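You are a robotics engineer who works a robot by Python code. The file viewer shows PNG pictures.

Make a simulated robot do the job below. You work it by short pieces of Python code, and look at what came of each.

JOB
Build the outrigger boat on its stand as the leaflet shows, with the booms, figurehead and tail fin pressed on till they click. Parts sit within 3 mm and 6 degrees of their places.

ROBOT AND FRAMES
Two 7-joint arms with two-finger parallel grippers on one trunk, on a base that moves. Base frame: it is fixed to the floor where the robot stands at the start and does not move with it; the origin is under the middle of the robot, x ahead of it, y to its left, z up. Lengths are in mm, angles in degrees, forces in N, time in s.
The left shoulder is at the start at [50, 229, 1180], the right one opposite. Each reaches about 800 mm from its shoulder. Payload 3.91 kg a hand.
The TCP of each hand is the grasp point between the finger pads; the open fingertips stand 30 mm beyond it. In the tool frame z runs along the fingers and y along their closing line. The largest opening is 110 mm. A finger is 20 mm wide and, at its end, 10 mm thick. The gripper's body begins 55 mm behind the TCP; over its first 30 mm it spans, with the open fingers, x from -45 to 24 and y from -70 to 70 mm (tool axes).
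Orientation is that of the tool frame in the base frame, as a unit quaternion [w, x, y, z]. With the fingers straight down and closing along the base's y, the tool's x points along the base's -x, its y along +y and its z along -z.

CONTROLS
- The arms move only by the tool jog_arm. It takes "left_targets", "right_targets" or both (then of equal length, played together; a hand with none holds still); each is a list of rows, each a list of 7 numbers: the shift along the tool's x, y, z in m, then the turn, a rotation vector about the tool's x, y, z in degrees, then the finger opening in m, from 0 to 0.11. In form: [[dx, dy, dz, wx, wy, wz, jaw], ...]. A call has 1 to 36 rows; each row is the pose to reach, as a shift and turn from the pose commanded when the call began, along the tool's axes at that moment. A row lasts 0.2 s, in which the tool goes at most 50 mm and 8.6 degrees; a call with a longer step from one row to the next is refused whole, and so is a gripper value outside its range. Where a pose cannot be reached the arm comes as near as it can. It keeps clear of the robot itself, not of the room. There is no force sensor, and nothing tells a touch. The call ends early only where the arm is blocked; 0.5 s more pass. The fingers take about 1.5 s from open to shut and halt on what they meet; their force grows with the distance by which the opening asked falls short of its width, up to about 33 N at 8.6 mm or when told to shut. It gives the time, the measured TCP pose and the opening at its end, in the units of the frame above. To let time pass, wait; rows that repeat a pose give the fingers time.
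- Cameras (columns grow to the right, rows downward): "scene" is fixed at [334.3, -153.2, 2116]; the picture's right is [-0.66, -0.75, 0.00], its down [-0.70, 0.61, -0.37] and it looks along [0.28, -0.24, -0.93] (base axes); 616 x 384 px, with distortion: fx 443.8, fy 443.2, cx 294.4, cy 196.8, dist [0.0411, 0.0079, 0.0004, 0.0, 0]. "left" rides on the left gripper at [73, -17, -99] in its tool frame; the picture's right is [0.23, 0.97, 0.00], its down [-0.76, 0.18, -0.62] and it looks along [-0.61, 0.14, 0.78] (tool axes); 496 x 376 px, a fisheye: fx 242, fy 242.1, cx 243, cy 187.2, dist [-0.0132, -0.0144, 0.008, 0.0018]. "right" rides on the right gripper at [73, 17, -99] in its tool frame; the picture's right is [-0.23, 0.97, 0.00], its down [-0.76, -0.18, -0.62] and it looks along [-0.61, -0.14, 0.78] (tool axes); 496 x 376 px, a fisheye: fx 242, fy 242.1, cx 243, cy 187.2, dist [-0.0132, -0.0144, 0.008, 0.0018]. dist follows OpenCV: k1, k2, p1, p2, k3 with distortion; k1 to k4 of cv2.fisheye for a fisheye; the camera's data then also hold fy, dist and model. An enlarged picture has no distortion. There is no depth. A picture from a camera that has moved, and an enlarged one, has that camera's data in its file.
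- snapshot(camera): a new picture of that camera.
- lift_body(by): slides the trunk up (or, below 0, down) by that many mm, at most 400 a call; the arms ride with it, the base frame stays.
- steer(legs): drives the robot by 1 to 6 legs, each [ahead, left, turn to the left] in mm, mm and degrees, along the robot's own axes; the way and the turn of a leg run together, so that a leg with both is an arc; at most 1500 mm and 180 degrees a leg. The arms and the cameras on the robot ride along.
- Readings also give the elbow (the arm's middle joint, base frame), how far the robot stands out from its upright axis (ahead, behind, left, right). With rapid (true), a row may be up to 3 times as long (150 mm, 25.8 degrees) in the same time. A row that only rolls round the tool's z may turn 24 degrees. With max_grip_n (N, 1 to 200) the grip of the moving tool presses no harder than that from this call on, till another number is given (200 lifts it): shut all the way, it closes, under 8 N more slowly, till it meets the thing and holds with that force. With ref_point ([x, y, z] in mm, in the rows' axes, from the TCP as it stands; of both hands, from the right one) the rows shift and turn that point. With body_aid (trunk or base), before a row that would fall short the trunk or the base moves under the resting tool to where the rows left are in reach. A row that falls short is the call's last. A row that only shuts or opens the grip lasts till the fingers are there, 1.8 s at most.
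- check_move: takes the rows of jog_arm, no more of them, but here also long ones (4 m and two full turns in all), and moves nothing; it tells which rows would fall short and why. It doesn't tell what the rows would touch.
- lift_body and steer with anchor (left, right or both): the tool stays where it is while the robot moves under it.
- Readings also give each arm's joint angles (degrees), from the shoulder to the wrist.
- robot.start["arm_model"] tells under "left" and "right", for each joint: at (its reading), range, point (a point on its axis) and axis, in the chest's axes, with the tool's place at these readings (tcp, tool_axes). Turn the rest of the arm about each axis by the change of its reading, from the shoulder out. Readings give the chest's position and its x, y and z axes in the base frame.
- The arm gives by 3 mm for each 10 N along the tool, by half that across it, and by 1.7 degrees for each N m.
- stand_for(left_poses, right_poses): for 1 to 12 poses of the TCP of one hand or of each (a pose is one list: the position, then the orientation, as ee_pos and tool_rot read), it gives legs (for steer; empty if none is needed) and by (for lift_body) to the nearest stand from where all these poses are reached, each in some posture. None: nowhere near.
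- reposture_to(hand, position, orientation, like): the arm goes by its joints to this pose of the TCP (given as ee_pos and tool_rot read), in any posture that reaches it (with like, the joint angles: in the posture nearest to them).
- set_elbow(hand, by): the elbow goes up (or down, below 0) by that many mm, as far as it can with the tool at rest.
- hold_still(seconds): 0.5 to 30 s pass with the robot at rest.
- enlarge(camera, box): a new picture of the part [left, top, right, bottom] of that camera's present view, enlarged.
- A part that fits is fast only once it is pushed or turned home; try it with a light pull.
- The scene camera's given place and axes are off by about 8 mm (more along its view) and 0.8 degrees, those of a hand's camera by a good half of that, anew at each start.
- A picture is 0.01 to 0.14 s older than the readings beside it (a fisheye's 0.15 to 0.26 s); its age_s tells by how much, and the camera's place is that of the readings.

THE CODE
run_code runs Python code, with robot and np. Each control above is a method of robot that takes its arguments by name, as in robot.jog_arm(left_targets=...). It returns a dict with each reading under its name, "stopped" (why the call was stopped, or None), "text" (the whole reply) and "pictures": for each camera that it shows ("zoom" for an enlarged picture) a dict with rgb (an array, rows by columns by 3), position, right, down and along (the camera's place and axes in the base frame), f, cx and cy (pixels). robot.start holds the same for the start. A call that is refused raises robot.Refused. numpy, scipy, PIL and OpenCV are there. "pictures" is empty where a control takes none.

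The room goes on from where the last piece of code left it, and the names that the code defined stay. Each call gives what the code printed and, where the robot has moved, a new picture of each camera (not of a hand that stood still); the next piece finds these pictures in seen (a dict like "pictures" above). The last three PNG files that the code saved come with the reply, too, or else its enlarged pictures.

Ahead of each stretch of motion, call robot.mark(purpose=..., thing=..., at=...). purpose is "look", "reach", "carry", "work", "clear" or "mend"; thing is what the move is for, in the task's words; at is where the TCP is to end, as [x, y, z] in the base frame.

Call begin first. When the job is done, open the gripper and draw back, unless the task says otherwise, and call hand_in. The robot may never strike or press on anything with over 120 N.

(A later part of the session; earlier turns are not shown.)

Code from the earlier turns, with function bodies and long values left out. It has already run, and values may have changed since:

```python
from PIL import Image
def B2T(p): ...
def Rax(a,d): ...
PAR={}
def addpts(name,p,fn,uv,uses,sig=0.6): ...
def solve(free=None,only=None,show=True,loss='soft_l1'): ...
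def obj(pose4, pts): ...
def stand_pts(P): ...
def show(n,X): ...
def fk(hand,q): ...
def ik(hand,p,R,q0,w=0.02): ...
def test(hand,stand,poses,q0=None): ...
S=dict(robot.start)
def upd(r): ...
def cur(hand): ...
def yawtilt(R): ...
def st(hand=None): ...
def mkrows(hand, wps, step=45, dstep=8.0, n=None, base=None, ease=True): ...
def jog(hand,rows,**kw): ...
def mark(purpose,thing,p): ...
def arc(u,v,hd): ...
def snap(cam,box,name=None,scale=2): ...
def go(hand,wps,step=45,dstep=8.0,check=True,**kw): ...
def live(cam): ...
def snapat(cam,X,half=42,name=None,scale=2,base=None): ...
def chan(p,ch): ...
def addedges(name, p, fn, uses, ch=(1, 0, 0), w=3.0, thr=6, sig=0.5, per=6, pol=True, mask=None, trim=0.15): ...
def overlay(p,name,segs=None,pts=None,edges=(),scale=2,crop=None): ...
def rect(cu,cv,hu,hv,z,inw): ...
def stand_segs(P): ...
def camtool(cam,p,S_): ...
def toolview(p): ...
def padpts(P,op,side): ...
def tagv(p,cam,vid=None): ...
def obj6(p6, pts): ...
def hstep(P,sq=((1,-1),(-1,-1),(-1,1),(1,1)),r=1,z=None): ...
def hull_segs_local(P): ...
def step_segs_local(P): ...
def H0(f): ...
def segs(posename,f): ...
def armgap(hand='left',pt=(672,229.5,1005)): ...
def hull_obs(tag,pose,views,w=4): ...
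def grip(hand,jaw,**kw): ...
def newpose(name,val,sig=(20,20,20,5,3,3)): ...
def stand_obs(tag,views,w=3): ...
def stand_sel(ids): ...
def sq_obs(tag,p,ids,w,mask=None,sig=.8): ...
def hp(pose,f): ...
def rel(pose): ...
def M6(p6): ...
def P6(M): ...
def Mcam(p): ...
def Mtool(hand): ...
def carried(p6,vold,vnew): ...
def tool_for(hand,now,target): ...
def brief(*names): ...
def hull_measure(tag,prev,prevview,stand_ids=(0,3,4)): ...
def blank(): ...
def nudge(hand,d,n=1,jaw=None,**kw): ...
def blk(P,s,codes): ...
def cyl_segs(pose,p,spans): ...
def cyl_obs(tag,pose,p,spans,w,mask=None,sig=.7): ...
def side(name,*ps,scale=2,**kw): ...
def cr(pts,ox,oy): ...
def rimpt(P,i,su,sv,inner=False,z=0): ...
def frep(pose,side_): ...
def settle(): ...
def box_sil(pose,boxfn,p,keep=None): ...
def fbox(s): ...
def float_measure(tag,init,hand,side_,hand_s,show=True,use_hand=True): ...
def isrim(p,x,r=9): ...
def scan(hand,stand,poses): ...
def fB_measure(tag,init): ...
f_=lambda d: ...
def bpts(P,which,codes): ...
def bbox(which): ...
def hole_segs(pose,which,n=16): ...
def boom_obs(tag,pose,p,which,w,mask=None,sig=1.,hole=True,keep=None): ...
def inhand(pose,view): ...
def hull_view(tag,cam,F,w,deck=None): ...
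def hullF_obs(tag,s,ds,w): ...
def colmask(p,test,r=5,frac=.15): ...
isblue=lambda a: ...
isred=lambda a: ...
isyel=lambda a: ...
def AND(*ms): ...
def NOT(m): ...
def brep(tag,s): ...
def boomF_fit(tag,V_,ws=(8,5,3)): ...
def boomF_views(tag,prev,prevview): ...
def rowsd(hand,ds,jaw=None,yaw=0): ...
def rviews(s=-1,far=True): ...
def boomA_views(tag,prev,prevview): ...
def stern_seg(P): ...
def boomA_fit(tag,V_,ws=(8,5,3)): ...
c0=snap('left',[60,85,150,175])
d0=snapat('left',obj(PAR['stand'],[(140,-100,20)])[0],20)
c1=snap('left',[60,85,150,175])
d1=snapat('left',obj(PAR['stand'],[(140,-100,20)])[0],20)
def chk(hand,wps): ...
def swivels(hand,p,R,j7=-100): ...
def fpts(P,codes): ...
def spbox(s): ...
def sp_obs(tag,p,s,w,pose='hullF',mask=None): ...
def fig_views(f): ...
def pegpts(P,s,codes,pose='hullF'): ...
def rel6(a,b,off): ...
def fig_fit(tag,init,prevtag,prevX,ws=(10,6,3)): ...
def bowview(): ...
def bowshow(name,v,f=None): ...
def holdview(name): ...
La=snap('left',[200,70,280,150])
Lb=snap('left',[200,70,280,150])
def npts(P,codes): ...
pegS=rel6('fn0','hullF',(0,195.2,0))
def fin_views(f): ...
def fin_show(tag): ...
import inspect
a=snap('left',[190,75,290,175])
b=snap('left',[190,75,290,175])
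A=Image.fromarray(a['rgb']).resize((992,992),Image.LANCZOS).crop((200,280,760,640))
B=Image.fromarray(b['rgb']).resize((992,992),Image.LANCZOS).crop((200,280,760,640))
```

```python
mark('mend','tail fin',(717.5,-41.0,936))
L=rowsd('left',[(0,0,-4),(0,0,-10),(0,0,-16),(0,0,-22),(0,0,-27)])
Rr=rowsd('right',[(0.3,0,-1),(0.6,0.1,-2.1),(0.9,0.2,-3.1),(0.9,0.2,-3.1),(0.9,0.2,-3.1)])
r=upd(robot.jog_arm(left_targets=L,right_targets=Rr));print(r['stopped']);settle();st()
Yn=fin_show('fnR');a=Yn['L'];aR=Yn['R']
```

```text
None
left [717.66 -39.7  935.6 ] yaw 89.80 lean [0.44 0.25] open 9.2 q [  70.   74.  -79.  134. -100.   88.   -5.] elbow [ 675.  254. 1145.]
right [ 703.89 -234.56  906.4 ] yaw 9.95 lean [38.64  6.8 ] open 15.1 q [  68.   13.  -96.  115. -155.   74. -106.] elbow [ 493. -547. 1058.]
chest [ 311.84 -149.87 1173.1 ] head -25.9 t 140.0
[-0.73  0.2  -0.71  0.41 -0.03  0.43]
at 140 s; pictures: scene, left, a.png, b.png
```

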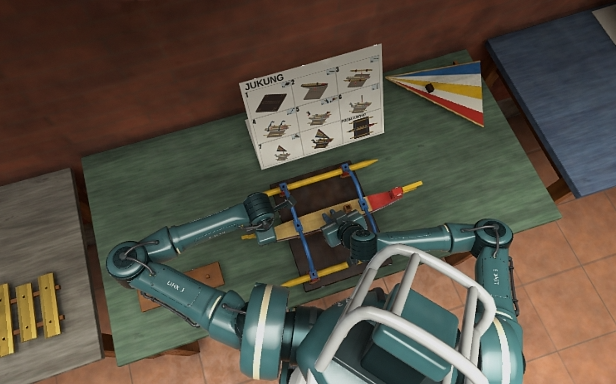

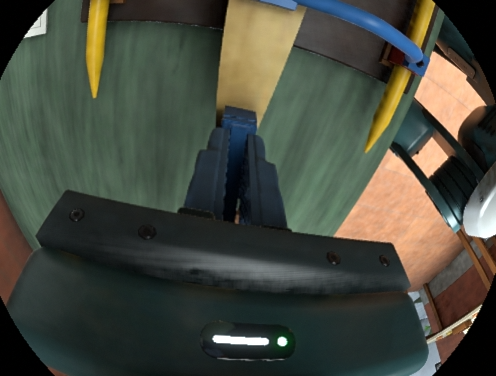

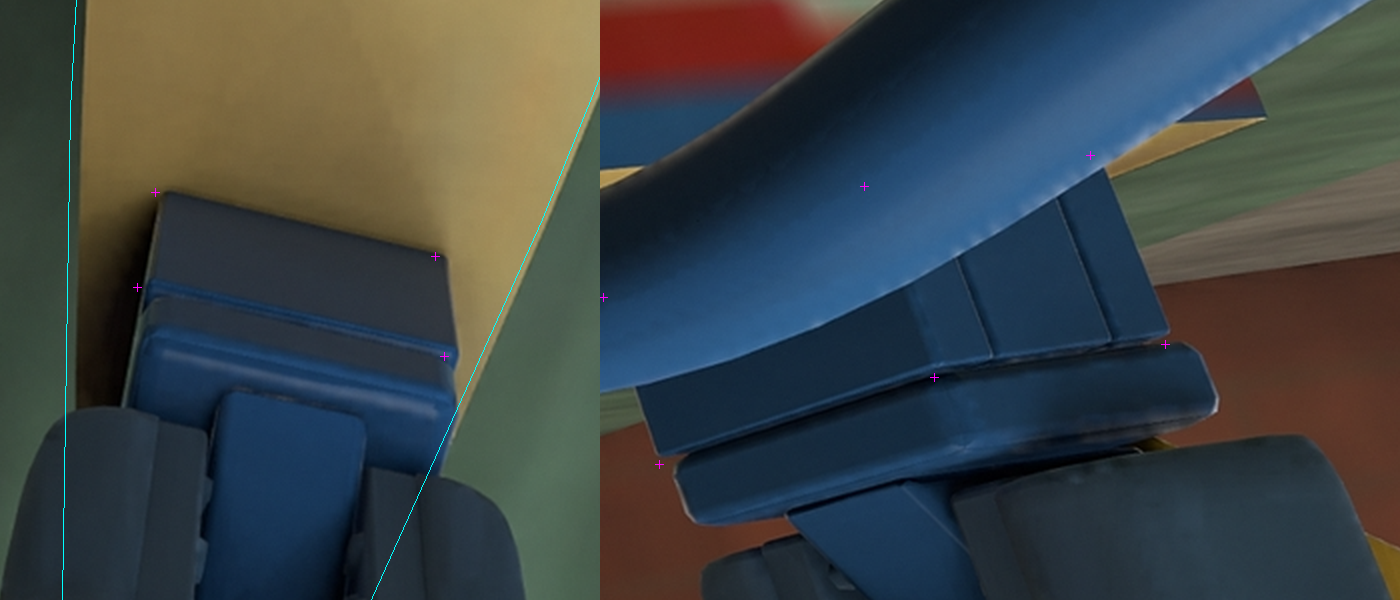

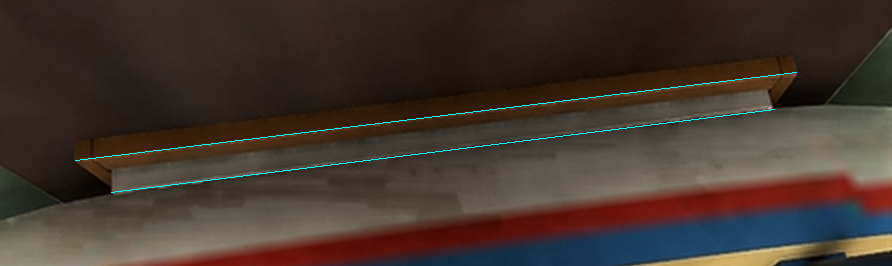

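```python
mark('work','tail fin',(717.5,-40.5,937))
jog('left',rowsd('left',[(0,0,6),(0,0,12)]));settle();st('left')
Yn=fin_show('fnS');b=Yn['L']
A=Image.fromarray(a['rgb']).resize((992,992),Image.LANCZOS).crop((200,280,760,640));B=Image.fromarray(b['rgb']).resize((992,992),Image.LANCZOS).crop((200,280,760,640))
side('c.png',A,B)
```

```text
left [717.14 -40.78 938.8 ] yaw 89.80 lean [0.35 0.32] open 9.2 q [  70.   74.  -79.  134. -100.   88.   -4.] elbow [ 675.  256. 1141.]
chest [ 314.05 -148.94 1172.  ] head -25.9 t 141.9
[-0.31 -0.85  1.67  0.31 -0.01  0.33]
at 142 s; pictures: scene, a.png, b.png, c.png
```

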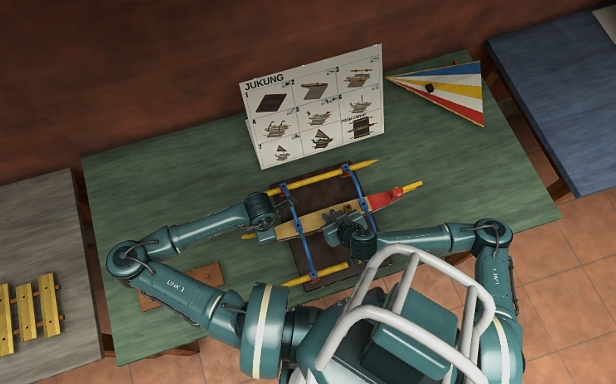

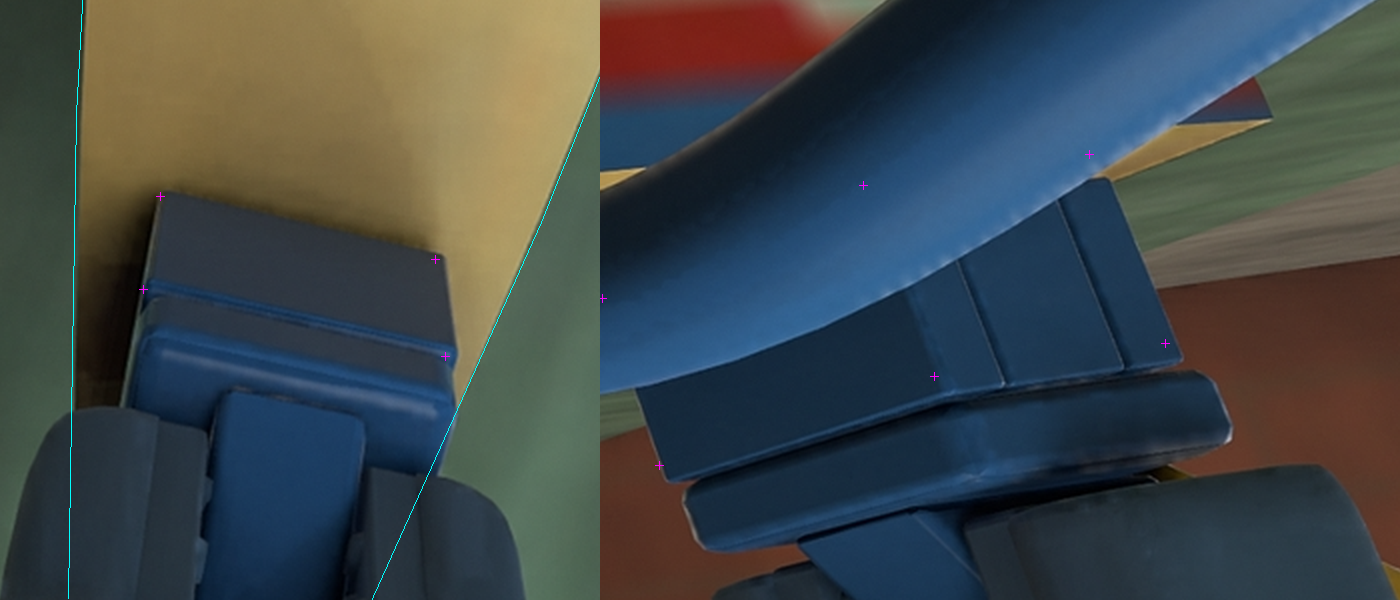

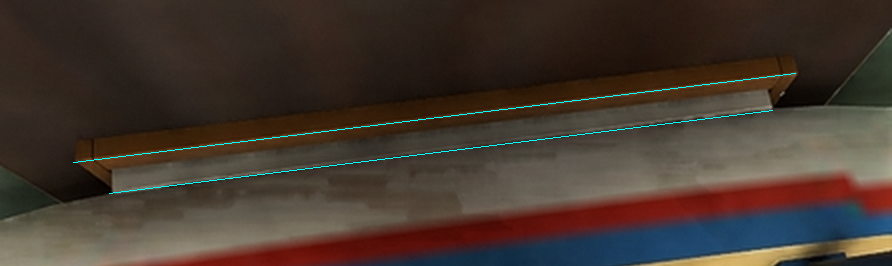

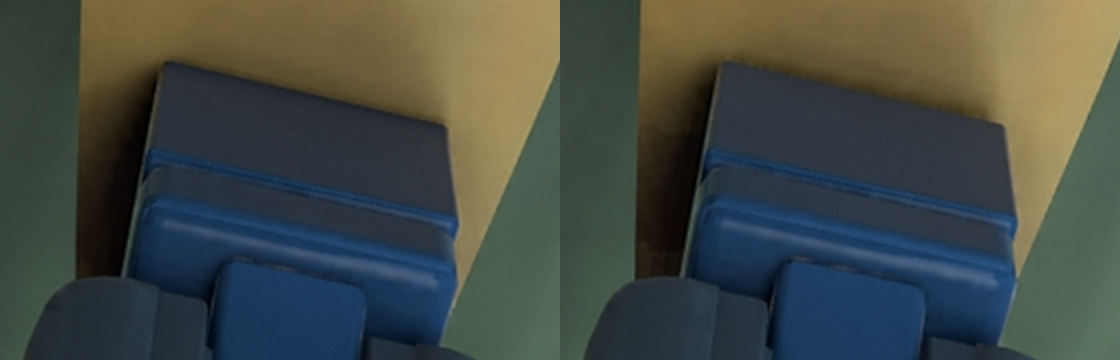

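```python
print(list(PAR.keys()))
pics=[(k,v) for k,v in globals().items() if isinstance(v,dict) and 'rgb' in v]
print(len(pics)); print(pics[0][1].keys())
print([ (k,v.get('view'),np.round(B2T(np.array(v['position']))).astype(int).tolist()) for k,v in pics][-70:])
import os,glob
print(sorted(glob.glob('*.png'),key=os.path.getmtime)[-20:])
print(S['text'] if 'text' in S else S.keys())
```

```text
['c_scene', 'c_left', 'c_right', 'v_R0', 'v_L0', 'floor', 'pitch', 'stand', 'stand_d', 'v_L1', 'v_L2', 'v_L3', 'rimw', 'pad', 'v_L4', 'hull0', 'hstep', 'hend', 'hpeg', 'hkeel', 'hw', 'v_L6', 'v_L8', 'hull1', 'v_L9', 'hull2', 'v_L10', 'hull3', 'v_L11', 'hull4', 'v_R11', 'fl', 'float0', 'v_L14', 'v_L17', 'float1', 'v_L18', 'fA2', 'v_L20', 'fA3', 'v_L22', 'v_R26', 'v_L26', 'fB0', 'v_R28', 'v_R32', 'fB1', 'v_L32', 'fB2', 'v_R34', 'v_L34', 'fB3', 'v_R36', 'v_L36', 'bm', 'bA0', 'v_L40', 'hole', 'v_L42', 'v_L45', 'v_R45', 'hullF', 'fAF', 'fBF', 'bA1', 'v_L47', 'v_R47', 'bA2', 'v_L49', 'v_R49', 'bA3', 'v_L51', 'v_R51', 'bA4', 'v_R53', 'bB0', 'v_L57', 'v_L59', 'bB0h', 'v_L61', 'v_R61', 'bB1', 'v_L63', 'v_R63', 'bB2', 'v_L65', 'v_R65', 'bB3', 'v_L67', 'fg', 'fg0', 'v_L71', 'sp', 'fg1', 'v_L75', 'v_R75', 'v_L77', 'v_R77', 'fg2', 'v_R79', 'v_R81', 'v_R83', 'v_R85', 'v_R87', 'v_R89', 'v_R91', 'v_L91', 'fg3', 'v_R93', 'v_L93', 'fn', 'fn0', 'v_L96', 'v_L98', 'fn1', 'v_L100', 'v_R100', 'v_L102', 'v_R102', 'fn2', 'v_L104', 'v_R104', 'fn3', 'v_L106', 'v_R106', 'fn4', 'v_L108', 'v_R108', 'fnP', 'v_L110', 'v_R110', 'fnQ', 'v_L112', 'v_R112', 'fnR', 'v_L114', 'v_R114', 'fnS']
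137
dict_keys(['position', 'right', 'down', 'along', 'f', 'cx', 'cy', 'fy', 'dist', 'model', 'age_s', 'rgb'])
[('Sw', None, [368, -12, 2116]), ('F12', None, [855, -313, 967]), ('L12', None, [855, -313, 967]), ('L12b', None, [855, -313, 967]), ('Sa2', None, [368, -12, 2116]), ('Sb2', None, [368, -12, 2116]), ('V13', None, [853, -311, 963]), ('V14', None, [854, -312, 953]), ('Sf2', None, [368, -12, 2116]), ('FL', None, [602, 132, 1014]), ('R2a', None, [357, -573, 1208]), ('R2b', None, [357, -573, 1208]), ('R2p1', None, [357, -573, 1208]), ('R2p2', None, [357, -573, 1208]), ('L15a', None, [938, -89, 1084]), ('L15b', None, [938, -89, 1084]), ('L15c', None, [938, -89, 1084]), ('L15d', None, [938, -89, 1084]), ('R3', None, [681, -534, 979]), ('Rbow', None, [681, -534, 979]), ('R4b', None, [594, -163, 964]), ('R4', None, [594, -163, 964]), ('St', None, [368, -12, 2116]), ('L17', None, [896, 127, 1007]), ('L17c', None, [896, 127, 1007]), ('L17m', None, [896, 127, 1007]), ('Se', None, [368, -12, 2116]), ('L18', None, [894, 125, 965]), ('L19', None, [642, -357, 1030]), ('Rn', None, [530, -516, 1056]), ('Rm', None, [530, -516, 1056]), ('Rf_', None, [530, -516, 1056]), ('L19s', None, [642, -357, 1030]), ('L19d', None, [642, -357, 1030]), ('L19e', None, [642, -357, 1030]), ('Rs', None, [530, -516, 1056]), ('L20', None, [805, 413, 1009]), ('L20r', None, [805, 413, 1009]), ('K1', None, [805, 413, 1009]), ('K2', None, [805, 413, 1009]), ('K3', None, [805, 413, 1009]), ('K4', None, [805, 413, 1009]), ('L21', None, [806, 414, 964]), ('B0', None, [792, -122, 1008]), ('B0c', None, [792, -122, 1008]), ('B0n', None, [368, -12, 2116]), ('c0', None, [792, -122, 1008]), ('d0', None, [792, -122, 1008]), ('c1', None, [793, -122, 1011]), ('c2', None, [793, -122, 1011]), ('Sn1', None, [368, -12, 2116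]), ('d1', None, [793, -122, 1011]), ('Sfig', None, [368, -12, 2116]), ('Sfin', None, [368, -12, 2116]), ('G1', None, [591, 291, 1008]), ('G1w', None, [591, 291, 1008]), ('N1', None, [591, 291, 1008]), ('N2', None, [591, 291, 1008]), ('Lw', None, [737, -506, 1027]), ('La', None, [737, -506, 1027]), ('Lb', None, [738, -506, 1028]), ('N3', None, [602, 132, 1014]), ('N3t', None, [602, 132, 1014]), ('M1', None, [602, 132, 1014]), ('M2', None, [602, 132, 1014]), ('N4', None, [615, 131, 977]), ('N4t', None, [615, 131, 977]), ('ra', None, [582, -238, 928]), ('rb', None, [582, -238, 929]), ('aR', None, [582, -238, 928])]
['z.png', 'a.png', 'b.png', 'c.png']
clock: 141.9
left_ee_pos: [645.3, -315.5, 938.8]
left_tool_rot: [0.004, -0.552, 0.834, -0.001]
left_opening: 9.2
left_joint angles: [69.9, 74.2, -78.6, 134.5, -99.7, 88.3, -4.5]
left_elbow: [721.3, -25.2, 1140.8]
right_ee_pos: [558.2, -489.2, 906.4]
right_tool_rot: [0.365, 0.105, 0.924, -0.041]
right_opening: 14.6
right_joint angles: [68.0, 12.9, -96.0, 114.7, -154.9, 74.4, -106.4]
right_elbow: [243.2, -695.0, 1056.8]
trunk travel left (down, up): [-390.0, 113.0]
robot x, y, heading: [230.9, -261.0, -48.7]
stands out: [420.0, 295.0, 584.0, 335.0]
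chest position: [231.8, -259.0, 1172.0]
chest axes: [[0.6622, -0.7493, 0.0014], [0.7493, 0.6622, 0.0005], [-0.0013, 0.0007, 1.0]]
at 142 s; pictures: none, as the robot has not moved
```

```python
for k in ['Lw','La','Lb','c0','c1','d0','d1']: print(k,B2T(np.array(globals()[k]['position'])))
side('a.png',La,Lb,scale=1);side('b.png',c0,c1,scale=1);side('c.png',d0,d1,scale=1)
print(PAR['fg'],PAR['fn'],PAR['fg3'])
```

```text
Lw [ 736.69 -505.68 1026.99]
La [ 736.69 -505.68 1026.99]
Lb [ 738.23 -506.03 1027.59]
c0 [ 792.02 -121.88 1008.37]
c1 [ 793.21 -121.75 1010.71]
d0 [ 792.02 -121.88 1008.37]
d1 [ 793.21 -121.75 1010.71]
[ 10.71  17.5    4.95 -76.96  42.87   5.83 -20.4   35.05] [10.67 18.21  4.22 28.95 92.93  4.55 -8.44 26.25] [ 719.54 -433.73  878.99    0.14    0.68    0.07]
at 142 s; pictures: a.png, b.png, c.png
```

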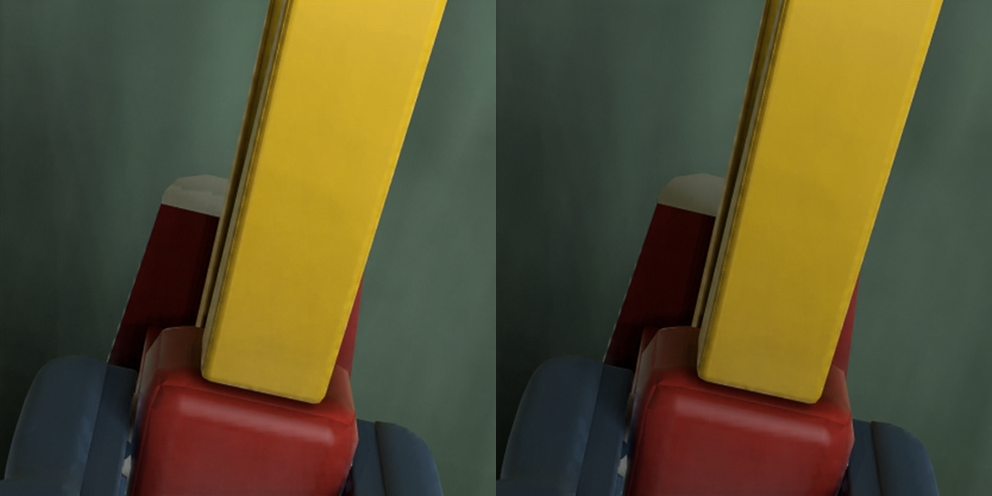

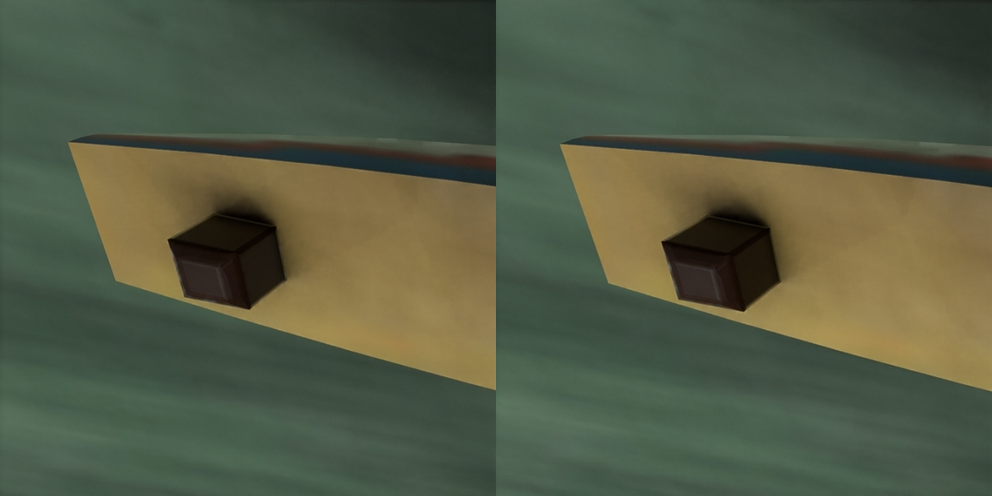

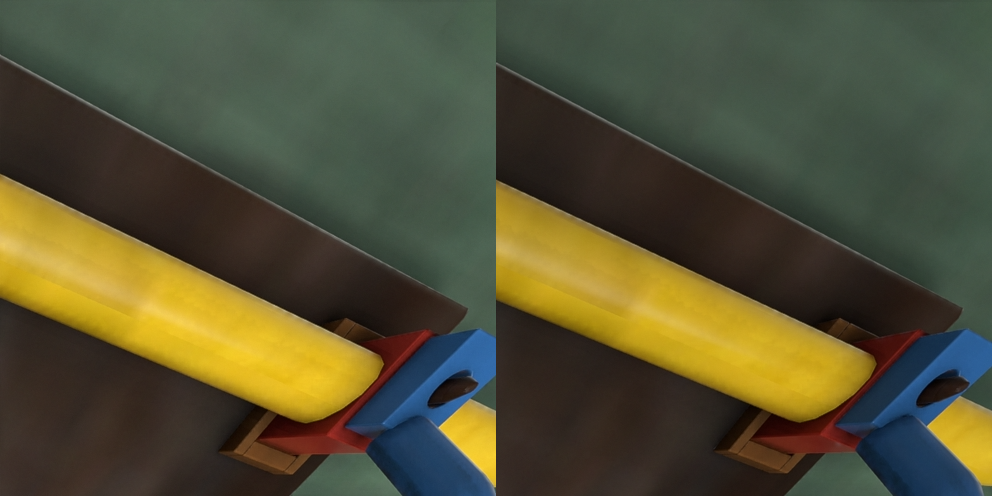

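```python
mark('work','tail fin',(717.3,-40.6,943))
jog('left',rowsd('left',[(0,0,4)]));settle();st('left')
Yn=fin_show('fnT')
```

```text
left [717.55 -40.72 943.  ] yaw 89.80 lean [0.35 0.32] open 9.2 q [ 70.  74. -78. 135. -99.  89.  -4.] elbow [ 677.  257. 1140.]
chest [ 314.02 -148.84 1172.  ] head -25.9 t 142.9
[-0.15 -0.45  5.78  0.36 -0.03  0.34]
at 143 s; pictures: scene, left, a.png, b.png
```

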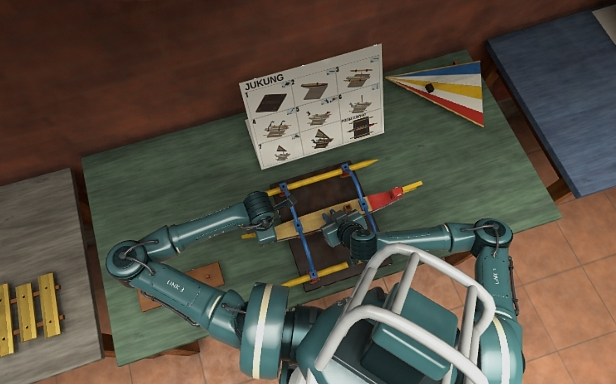

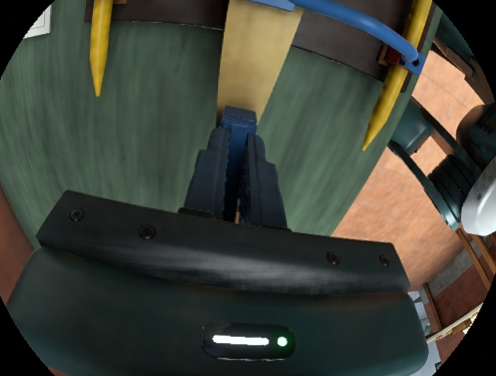

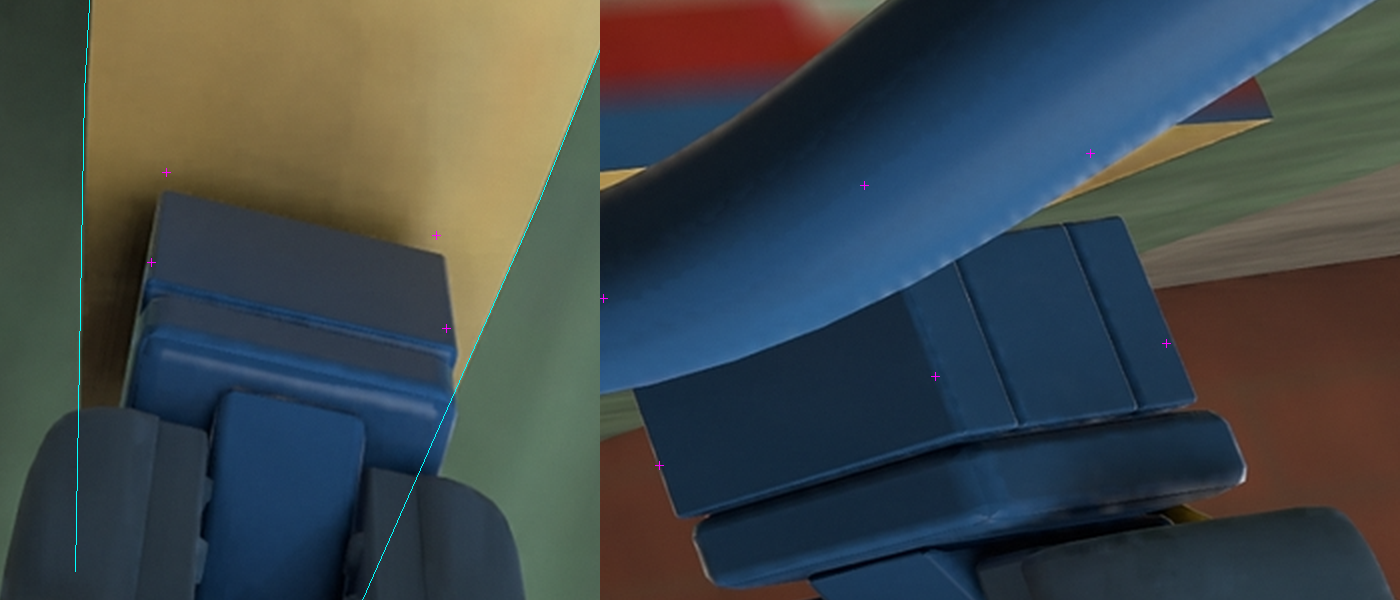

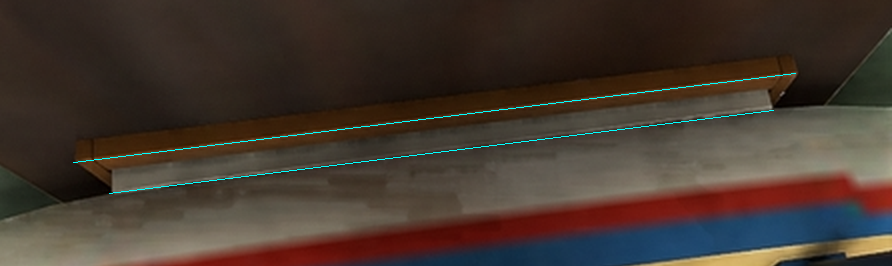

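```python
z1=snap('scene',[300,92,390,148]);z2=snap('scene',[262,118,352,174]);z3=snap('scene',[222,180,322,255])
side('a.png',z1,scale=2);side('b.png',z2,scale=2);side('c.png',z3,scale=2)
```

```text
at 143 s; pictures: a.png, b.png, c.png
```

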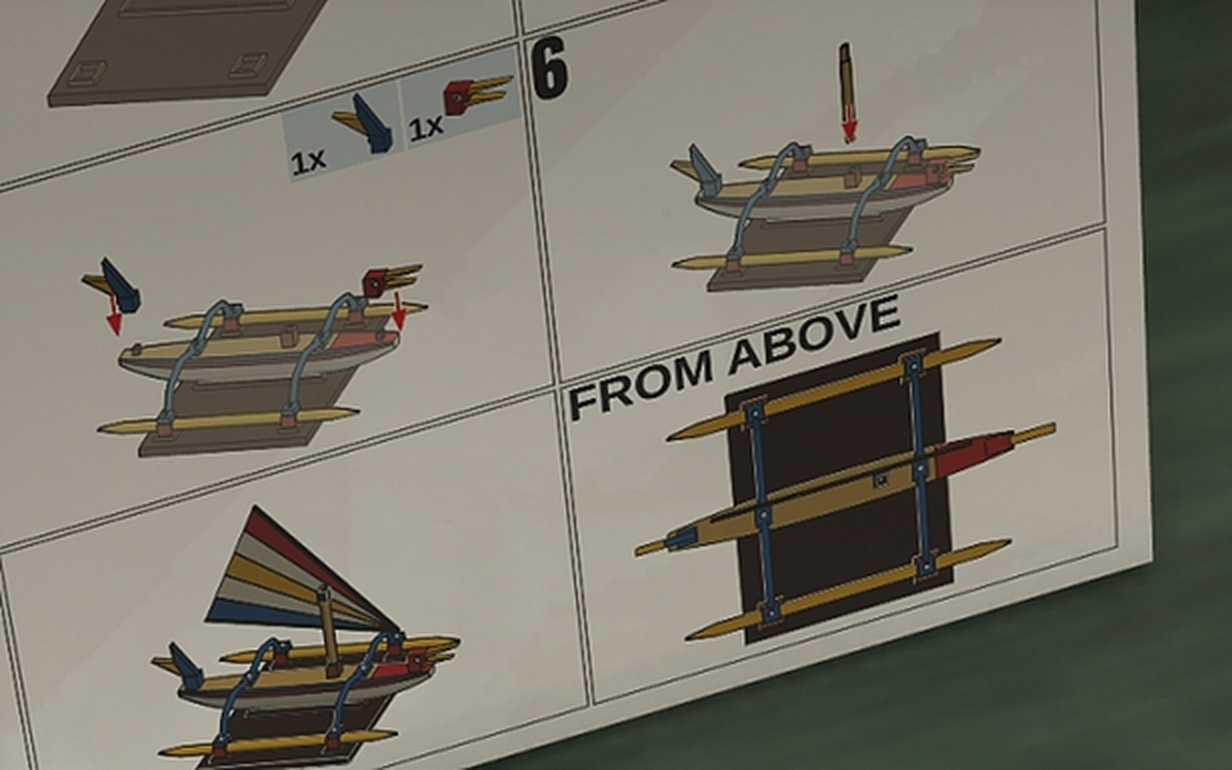

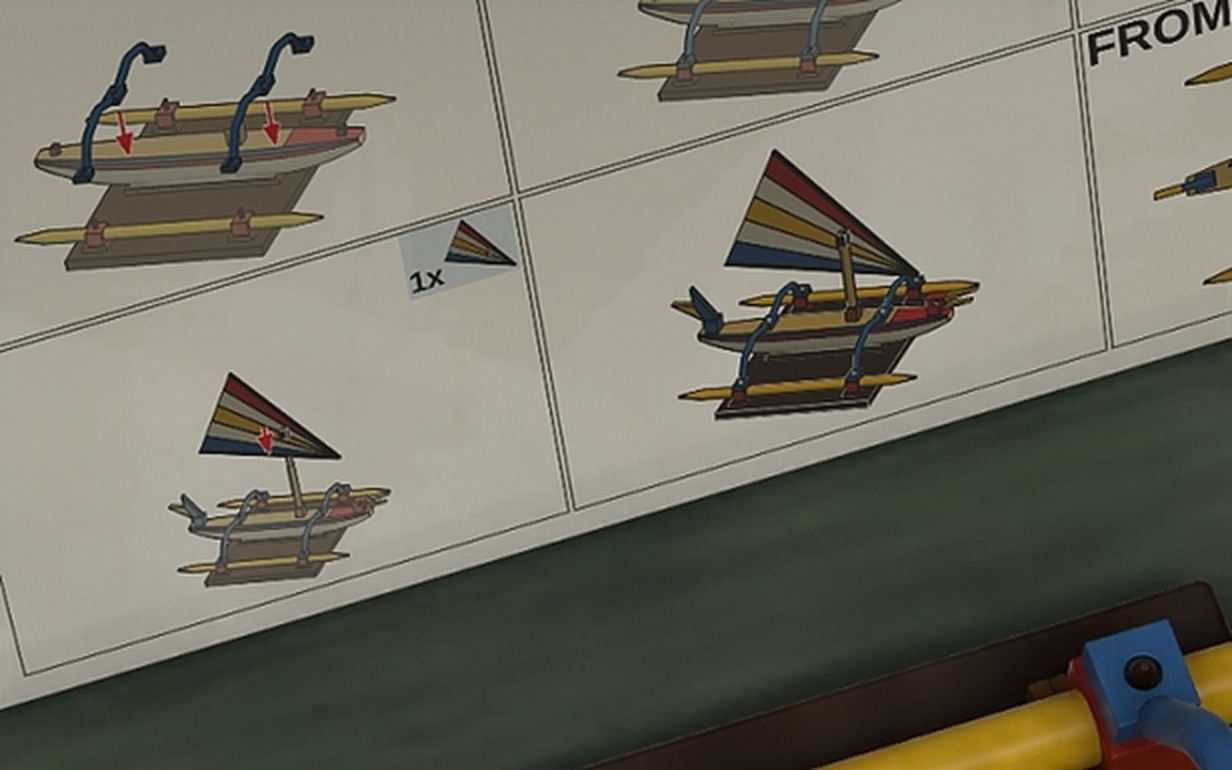

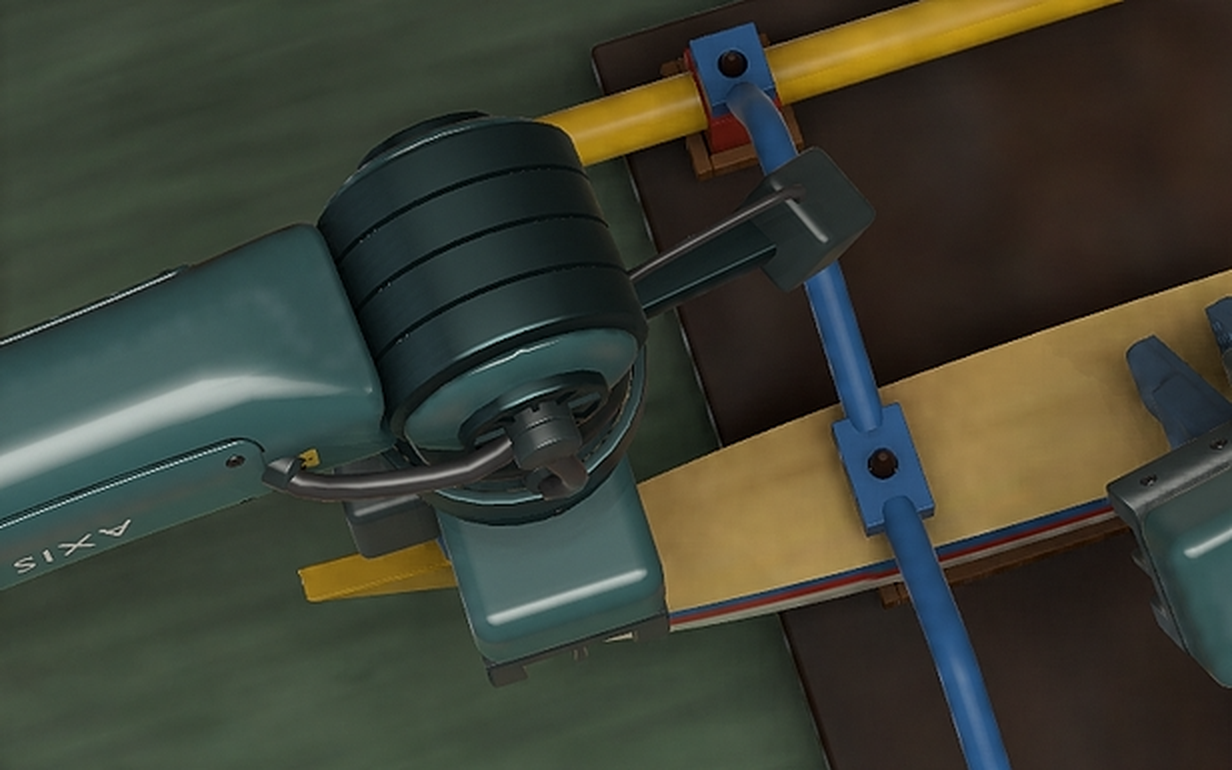

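```python
import linecache
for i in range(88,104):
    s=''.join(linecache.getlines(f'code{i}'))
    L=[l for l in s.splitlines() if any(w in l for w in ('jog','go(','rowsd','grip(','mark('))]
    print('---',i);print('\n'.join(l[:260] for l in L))
for k in ['fg1','fg2','fg3']: print(k,PAR[k])
```

```text
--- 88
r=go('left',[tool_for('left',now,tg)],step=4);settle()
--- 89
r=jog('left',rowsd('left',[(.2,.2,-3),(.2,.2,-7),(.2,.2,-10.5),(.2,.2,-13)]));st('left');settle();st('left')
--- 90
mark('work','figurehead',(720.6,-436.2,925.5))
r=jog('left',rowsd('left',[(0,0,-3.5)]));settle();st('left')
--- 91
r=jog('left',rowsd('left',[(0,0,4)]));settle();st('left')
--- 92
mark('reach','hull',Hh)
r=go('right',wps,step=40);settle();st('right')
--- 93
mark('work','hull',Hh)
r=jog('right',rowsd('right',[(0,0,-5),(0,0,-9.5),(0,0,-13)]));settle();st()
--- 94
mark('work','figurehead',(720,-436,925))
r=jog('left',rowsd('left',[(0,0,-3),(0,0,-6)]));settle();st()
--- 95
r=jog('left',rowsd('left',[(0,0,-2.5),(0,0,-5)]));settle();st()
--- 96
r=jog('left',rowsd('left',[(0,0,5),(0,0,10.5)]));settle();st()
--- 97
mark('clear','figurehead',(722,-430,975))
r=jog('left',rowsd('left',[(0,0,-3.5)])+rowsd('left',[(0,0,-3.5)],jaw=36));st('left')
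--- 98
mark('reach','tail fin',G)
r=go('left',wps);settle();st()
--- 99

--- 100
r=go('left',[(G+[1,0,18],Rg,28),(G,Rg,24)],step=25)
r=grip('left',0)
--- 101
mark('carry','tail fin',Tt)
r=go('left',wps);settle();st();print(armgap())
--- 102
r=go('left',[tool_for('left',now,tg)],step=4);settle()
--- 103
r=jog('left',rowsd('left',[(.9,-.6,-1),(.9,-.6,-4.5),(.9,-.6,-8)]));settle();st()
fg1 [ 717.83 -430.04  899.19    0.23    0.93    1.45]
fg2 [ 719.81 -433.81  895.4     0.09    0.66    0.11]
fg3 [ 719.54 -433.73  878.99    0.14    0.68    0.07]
at 143 s; pictures: none, as the robot has not moved
```

```python
mark('mend','tail fin',(717.5,-40.7,973))
jog('left',rowsd('left',[(0,0,8),(0,0,20),(0,0,30)]));settle();st('left')
Yn=fin_show('fnU')
```

```text
left [718.1  -40.49 972.4 ] yaw 89.80 lean [0.38 0.16] open 9.2 q [ 79.  75. -80. 135. -93.  92.  -4.] elbow [ 673.  259. 1154.]
chest [ 313.37 -149.12 1170.1 ] head -25.9 t 144.5
[ 0.01  0.02 36.47  0.3  -0.    0.33]
at 144 s; pictures: scene, left, a.png, b.png
```

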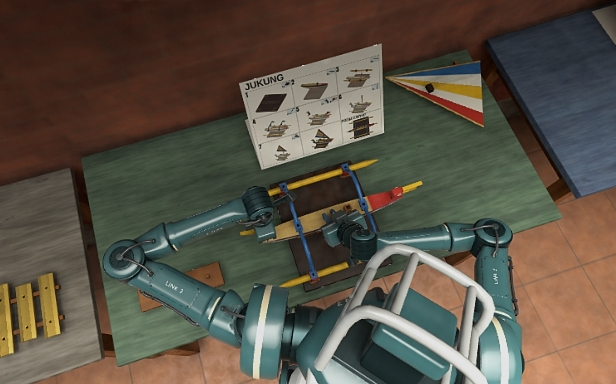

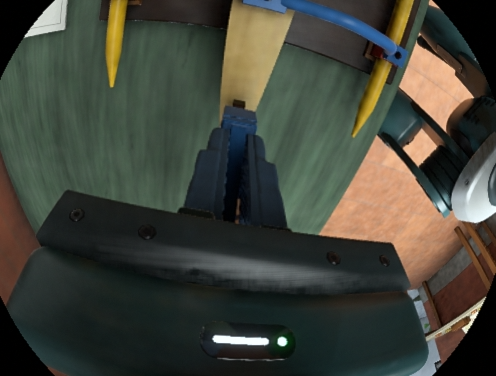

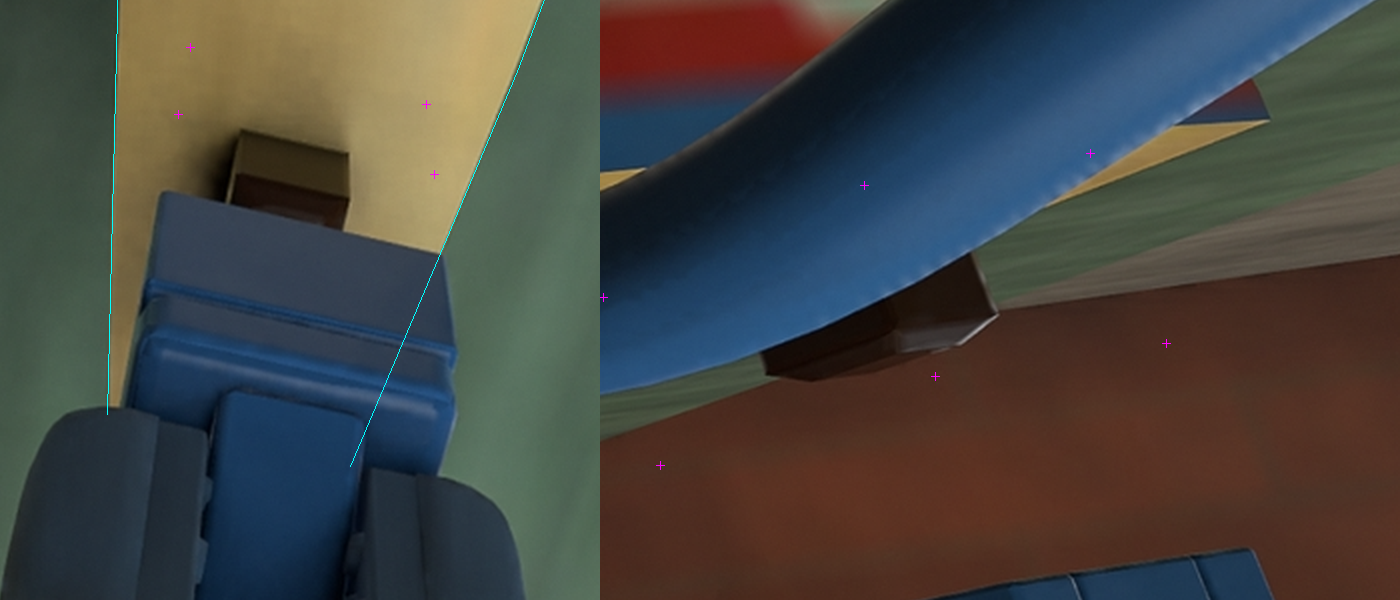

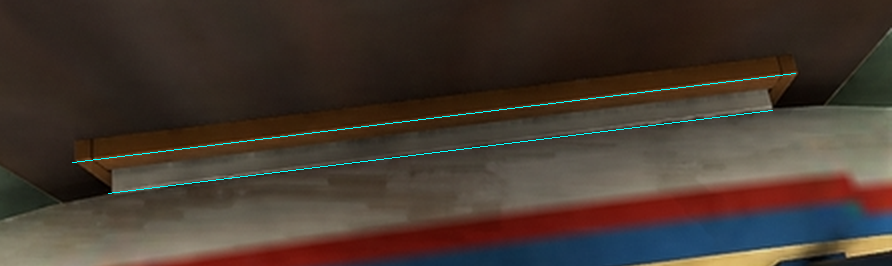

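```python
mark('mend','tail fin',(717.7,-40.5,936))
jog('left',rowsd('left',[(0,0,-7),(0,0,-16),(0,0,-22),(0,0,-28),(0,0,-34),(0,0,-39),(0,0,-43),(0,0,-47)]));settle();st()
Yn=fin_show('fnV');a=Yn['L'];aR=Yn['R']
```

```text
left [718.   -39.99 933.4 ] yaw 89.80 lean [0.44 0.25] open 9.2 q [  73.   74.  -82.  134. -100.   87.   -5.] elbow [ 673.  255. 1143.]
right [ 704.13 -234.35  906.6 ] yaw 10.03 lean [38.87  6.65] open 14.9 q [  68.   13.  -96.  115. -155.   75. -106.] elbow [ 494. -547. 1054.]
chest [ 311.73 -149.59 1170.1 ] head -25.9 t 147.0
[-0.32  0.91 -3.06  0.41  0.08  0.45]
at 147 s; pictures: scene, left, a.png, b.png
```

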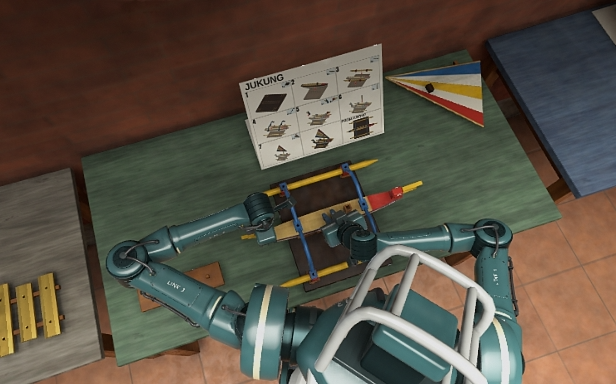

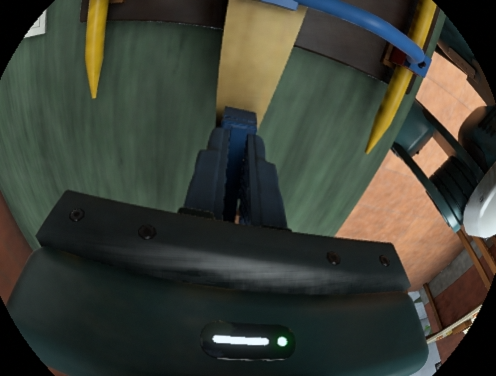

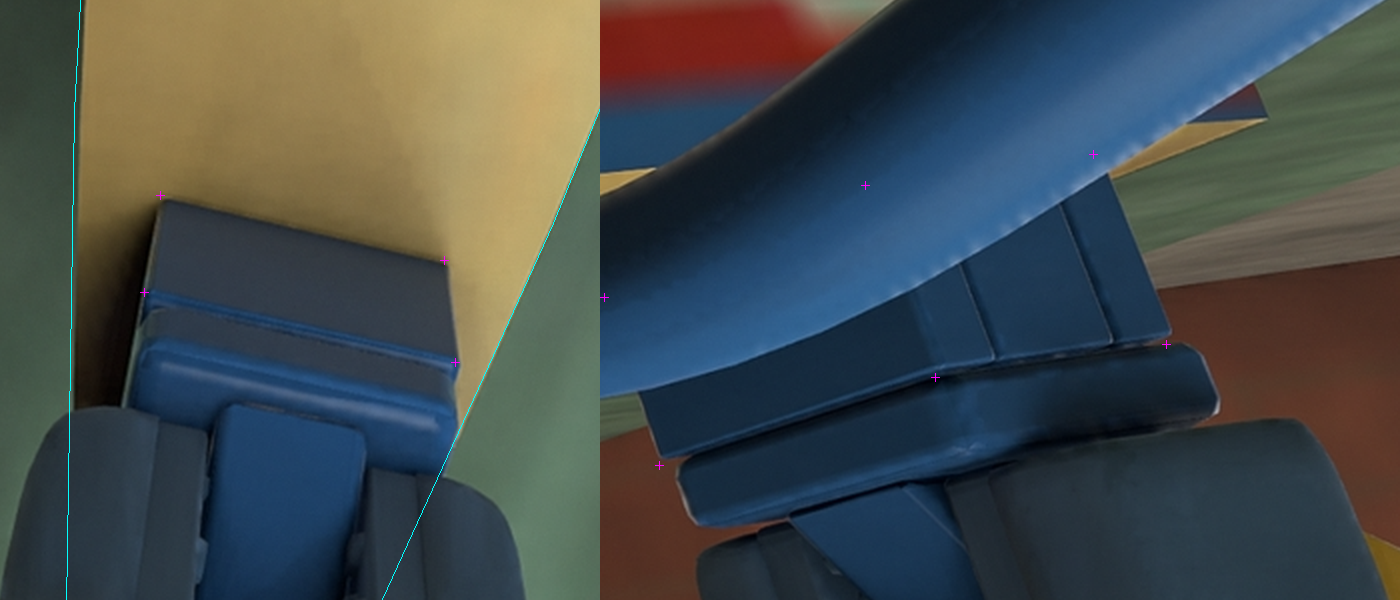

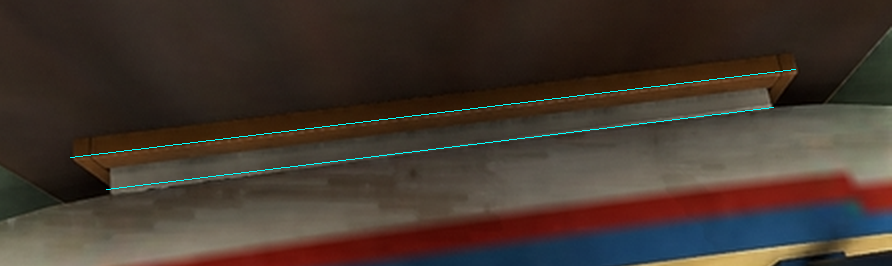

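```python
mark('work','tail fin',(717.7,-40.5,935))
jog('left',rowsd('left',[(0,0,6),(0,0,11.5)]));settle();st('left')
Yn=fin_show('fnW');b=Yn['L']
A=Image.fromarray(a['rgb']).resize((992,992),Image.LANCZOS).crop((200,280,760,640));B=Image.fromarray(b['rgb']).resize((992,992),Image.LANCZOS).crop((200,280,760,640))
side('c.png',A,B)
```

```text
left [718.52 -40.2  936.4 ] yaw 89.80 lean [0.38 0.16] open 9.2 q [ 74.  74. -82. 134. -99.  88.  -4.] elbow [ 677.  255. 1143.]
chest [ 313.4  -149.97 1169.5 ] head -25.9 t 148.1
[ 0.87  0.26 -0.04  0.33  0.    0.36]
at 148 s; pictures: scene, left, a.png, b.png, c.png
```

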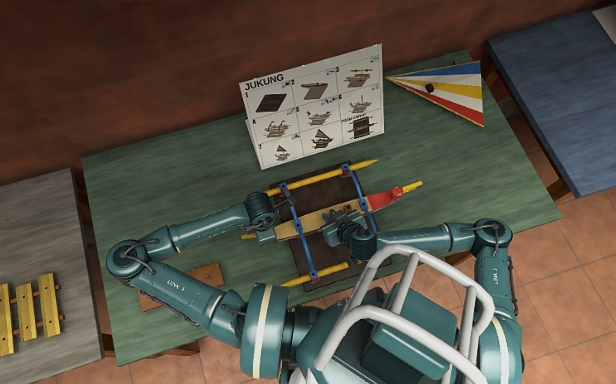

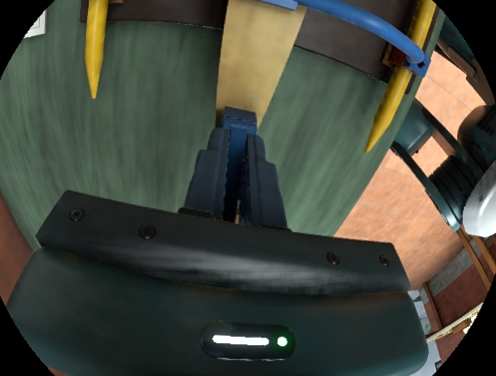

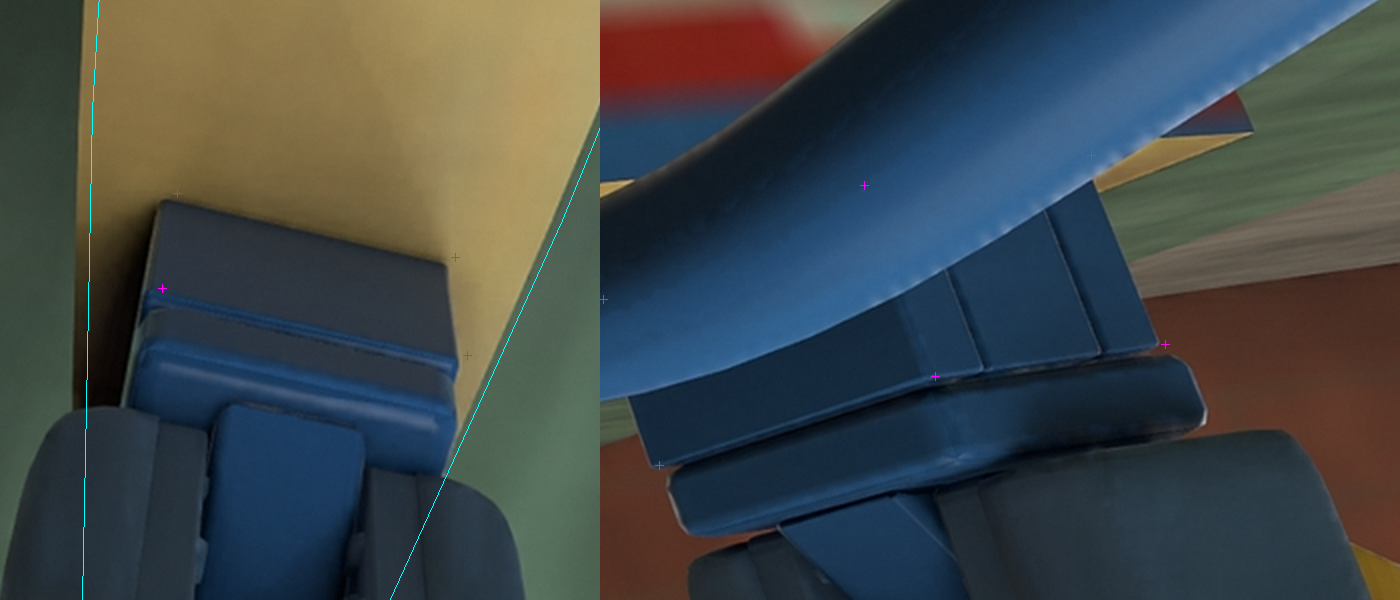

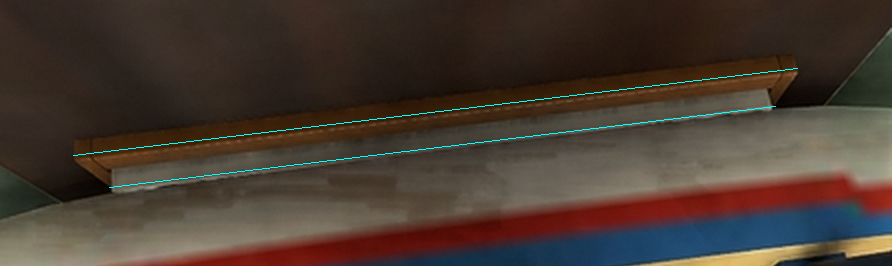

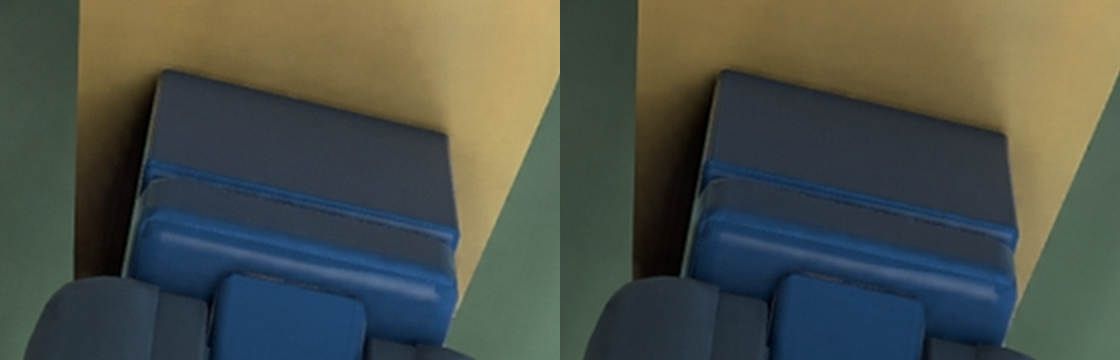

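```python
jog('left',rowsd('left',[(0,0,2.5)]));settle();st()
Yn=fin_show('fnX');b=Yn['L']
B=Image.fromarray(b['rgb']).resize((992,992),Image.LANCZOS).crop((200,280,760,640))
side('c.png',A,B)
```

```text
left [718.4  -40.69 939.  ] yaw 89.80 lean [0.48 0.1 ] open 9.2 q [ 74.  74. -82. 135. -99.  88.  -4.] elbow [ 675.  260. 1146.]
right [ 704.43 -234.55  906.4 ] yaw 9.77 lean [38.7   6.51] open 14.9 q [  68.   13.  -96.  115. -155.   75. -106.] elbow [ 498. -548. 1053.]
chest [ 313.4  -149.97 1169.4 ] head -25.9 t 149.1
[-0.31 -0.26  2.88  0.37 -0.06  0.26]
at 149 s; pictures: scene, a.png, b.png, c.png
```

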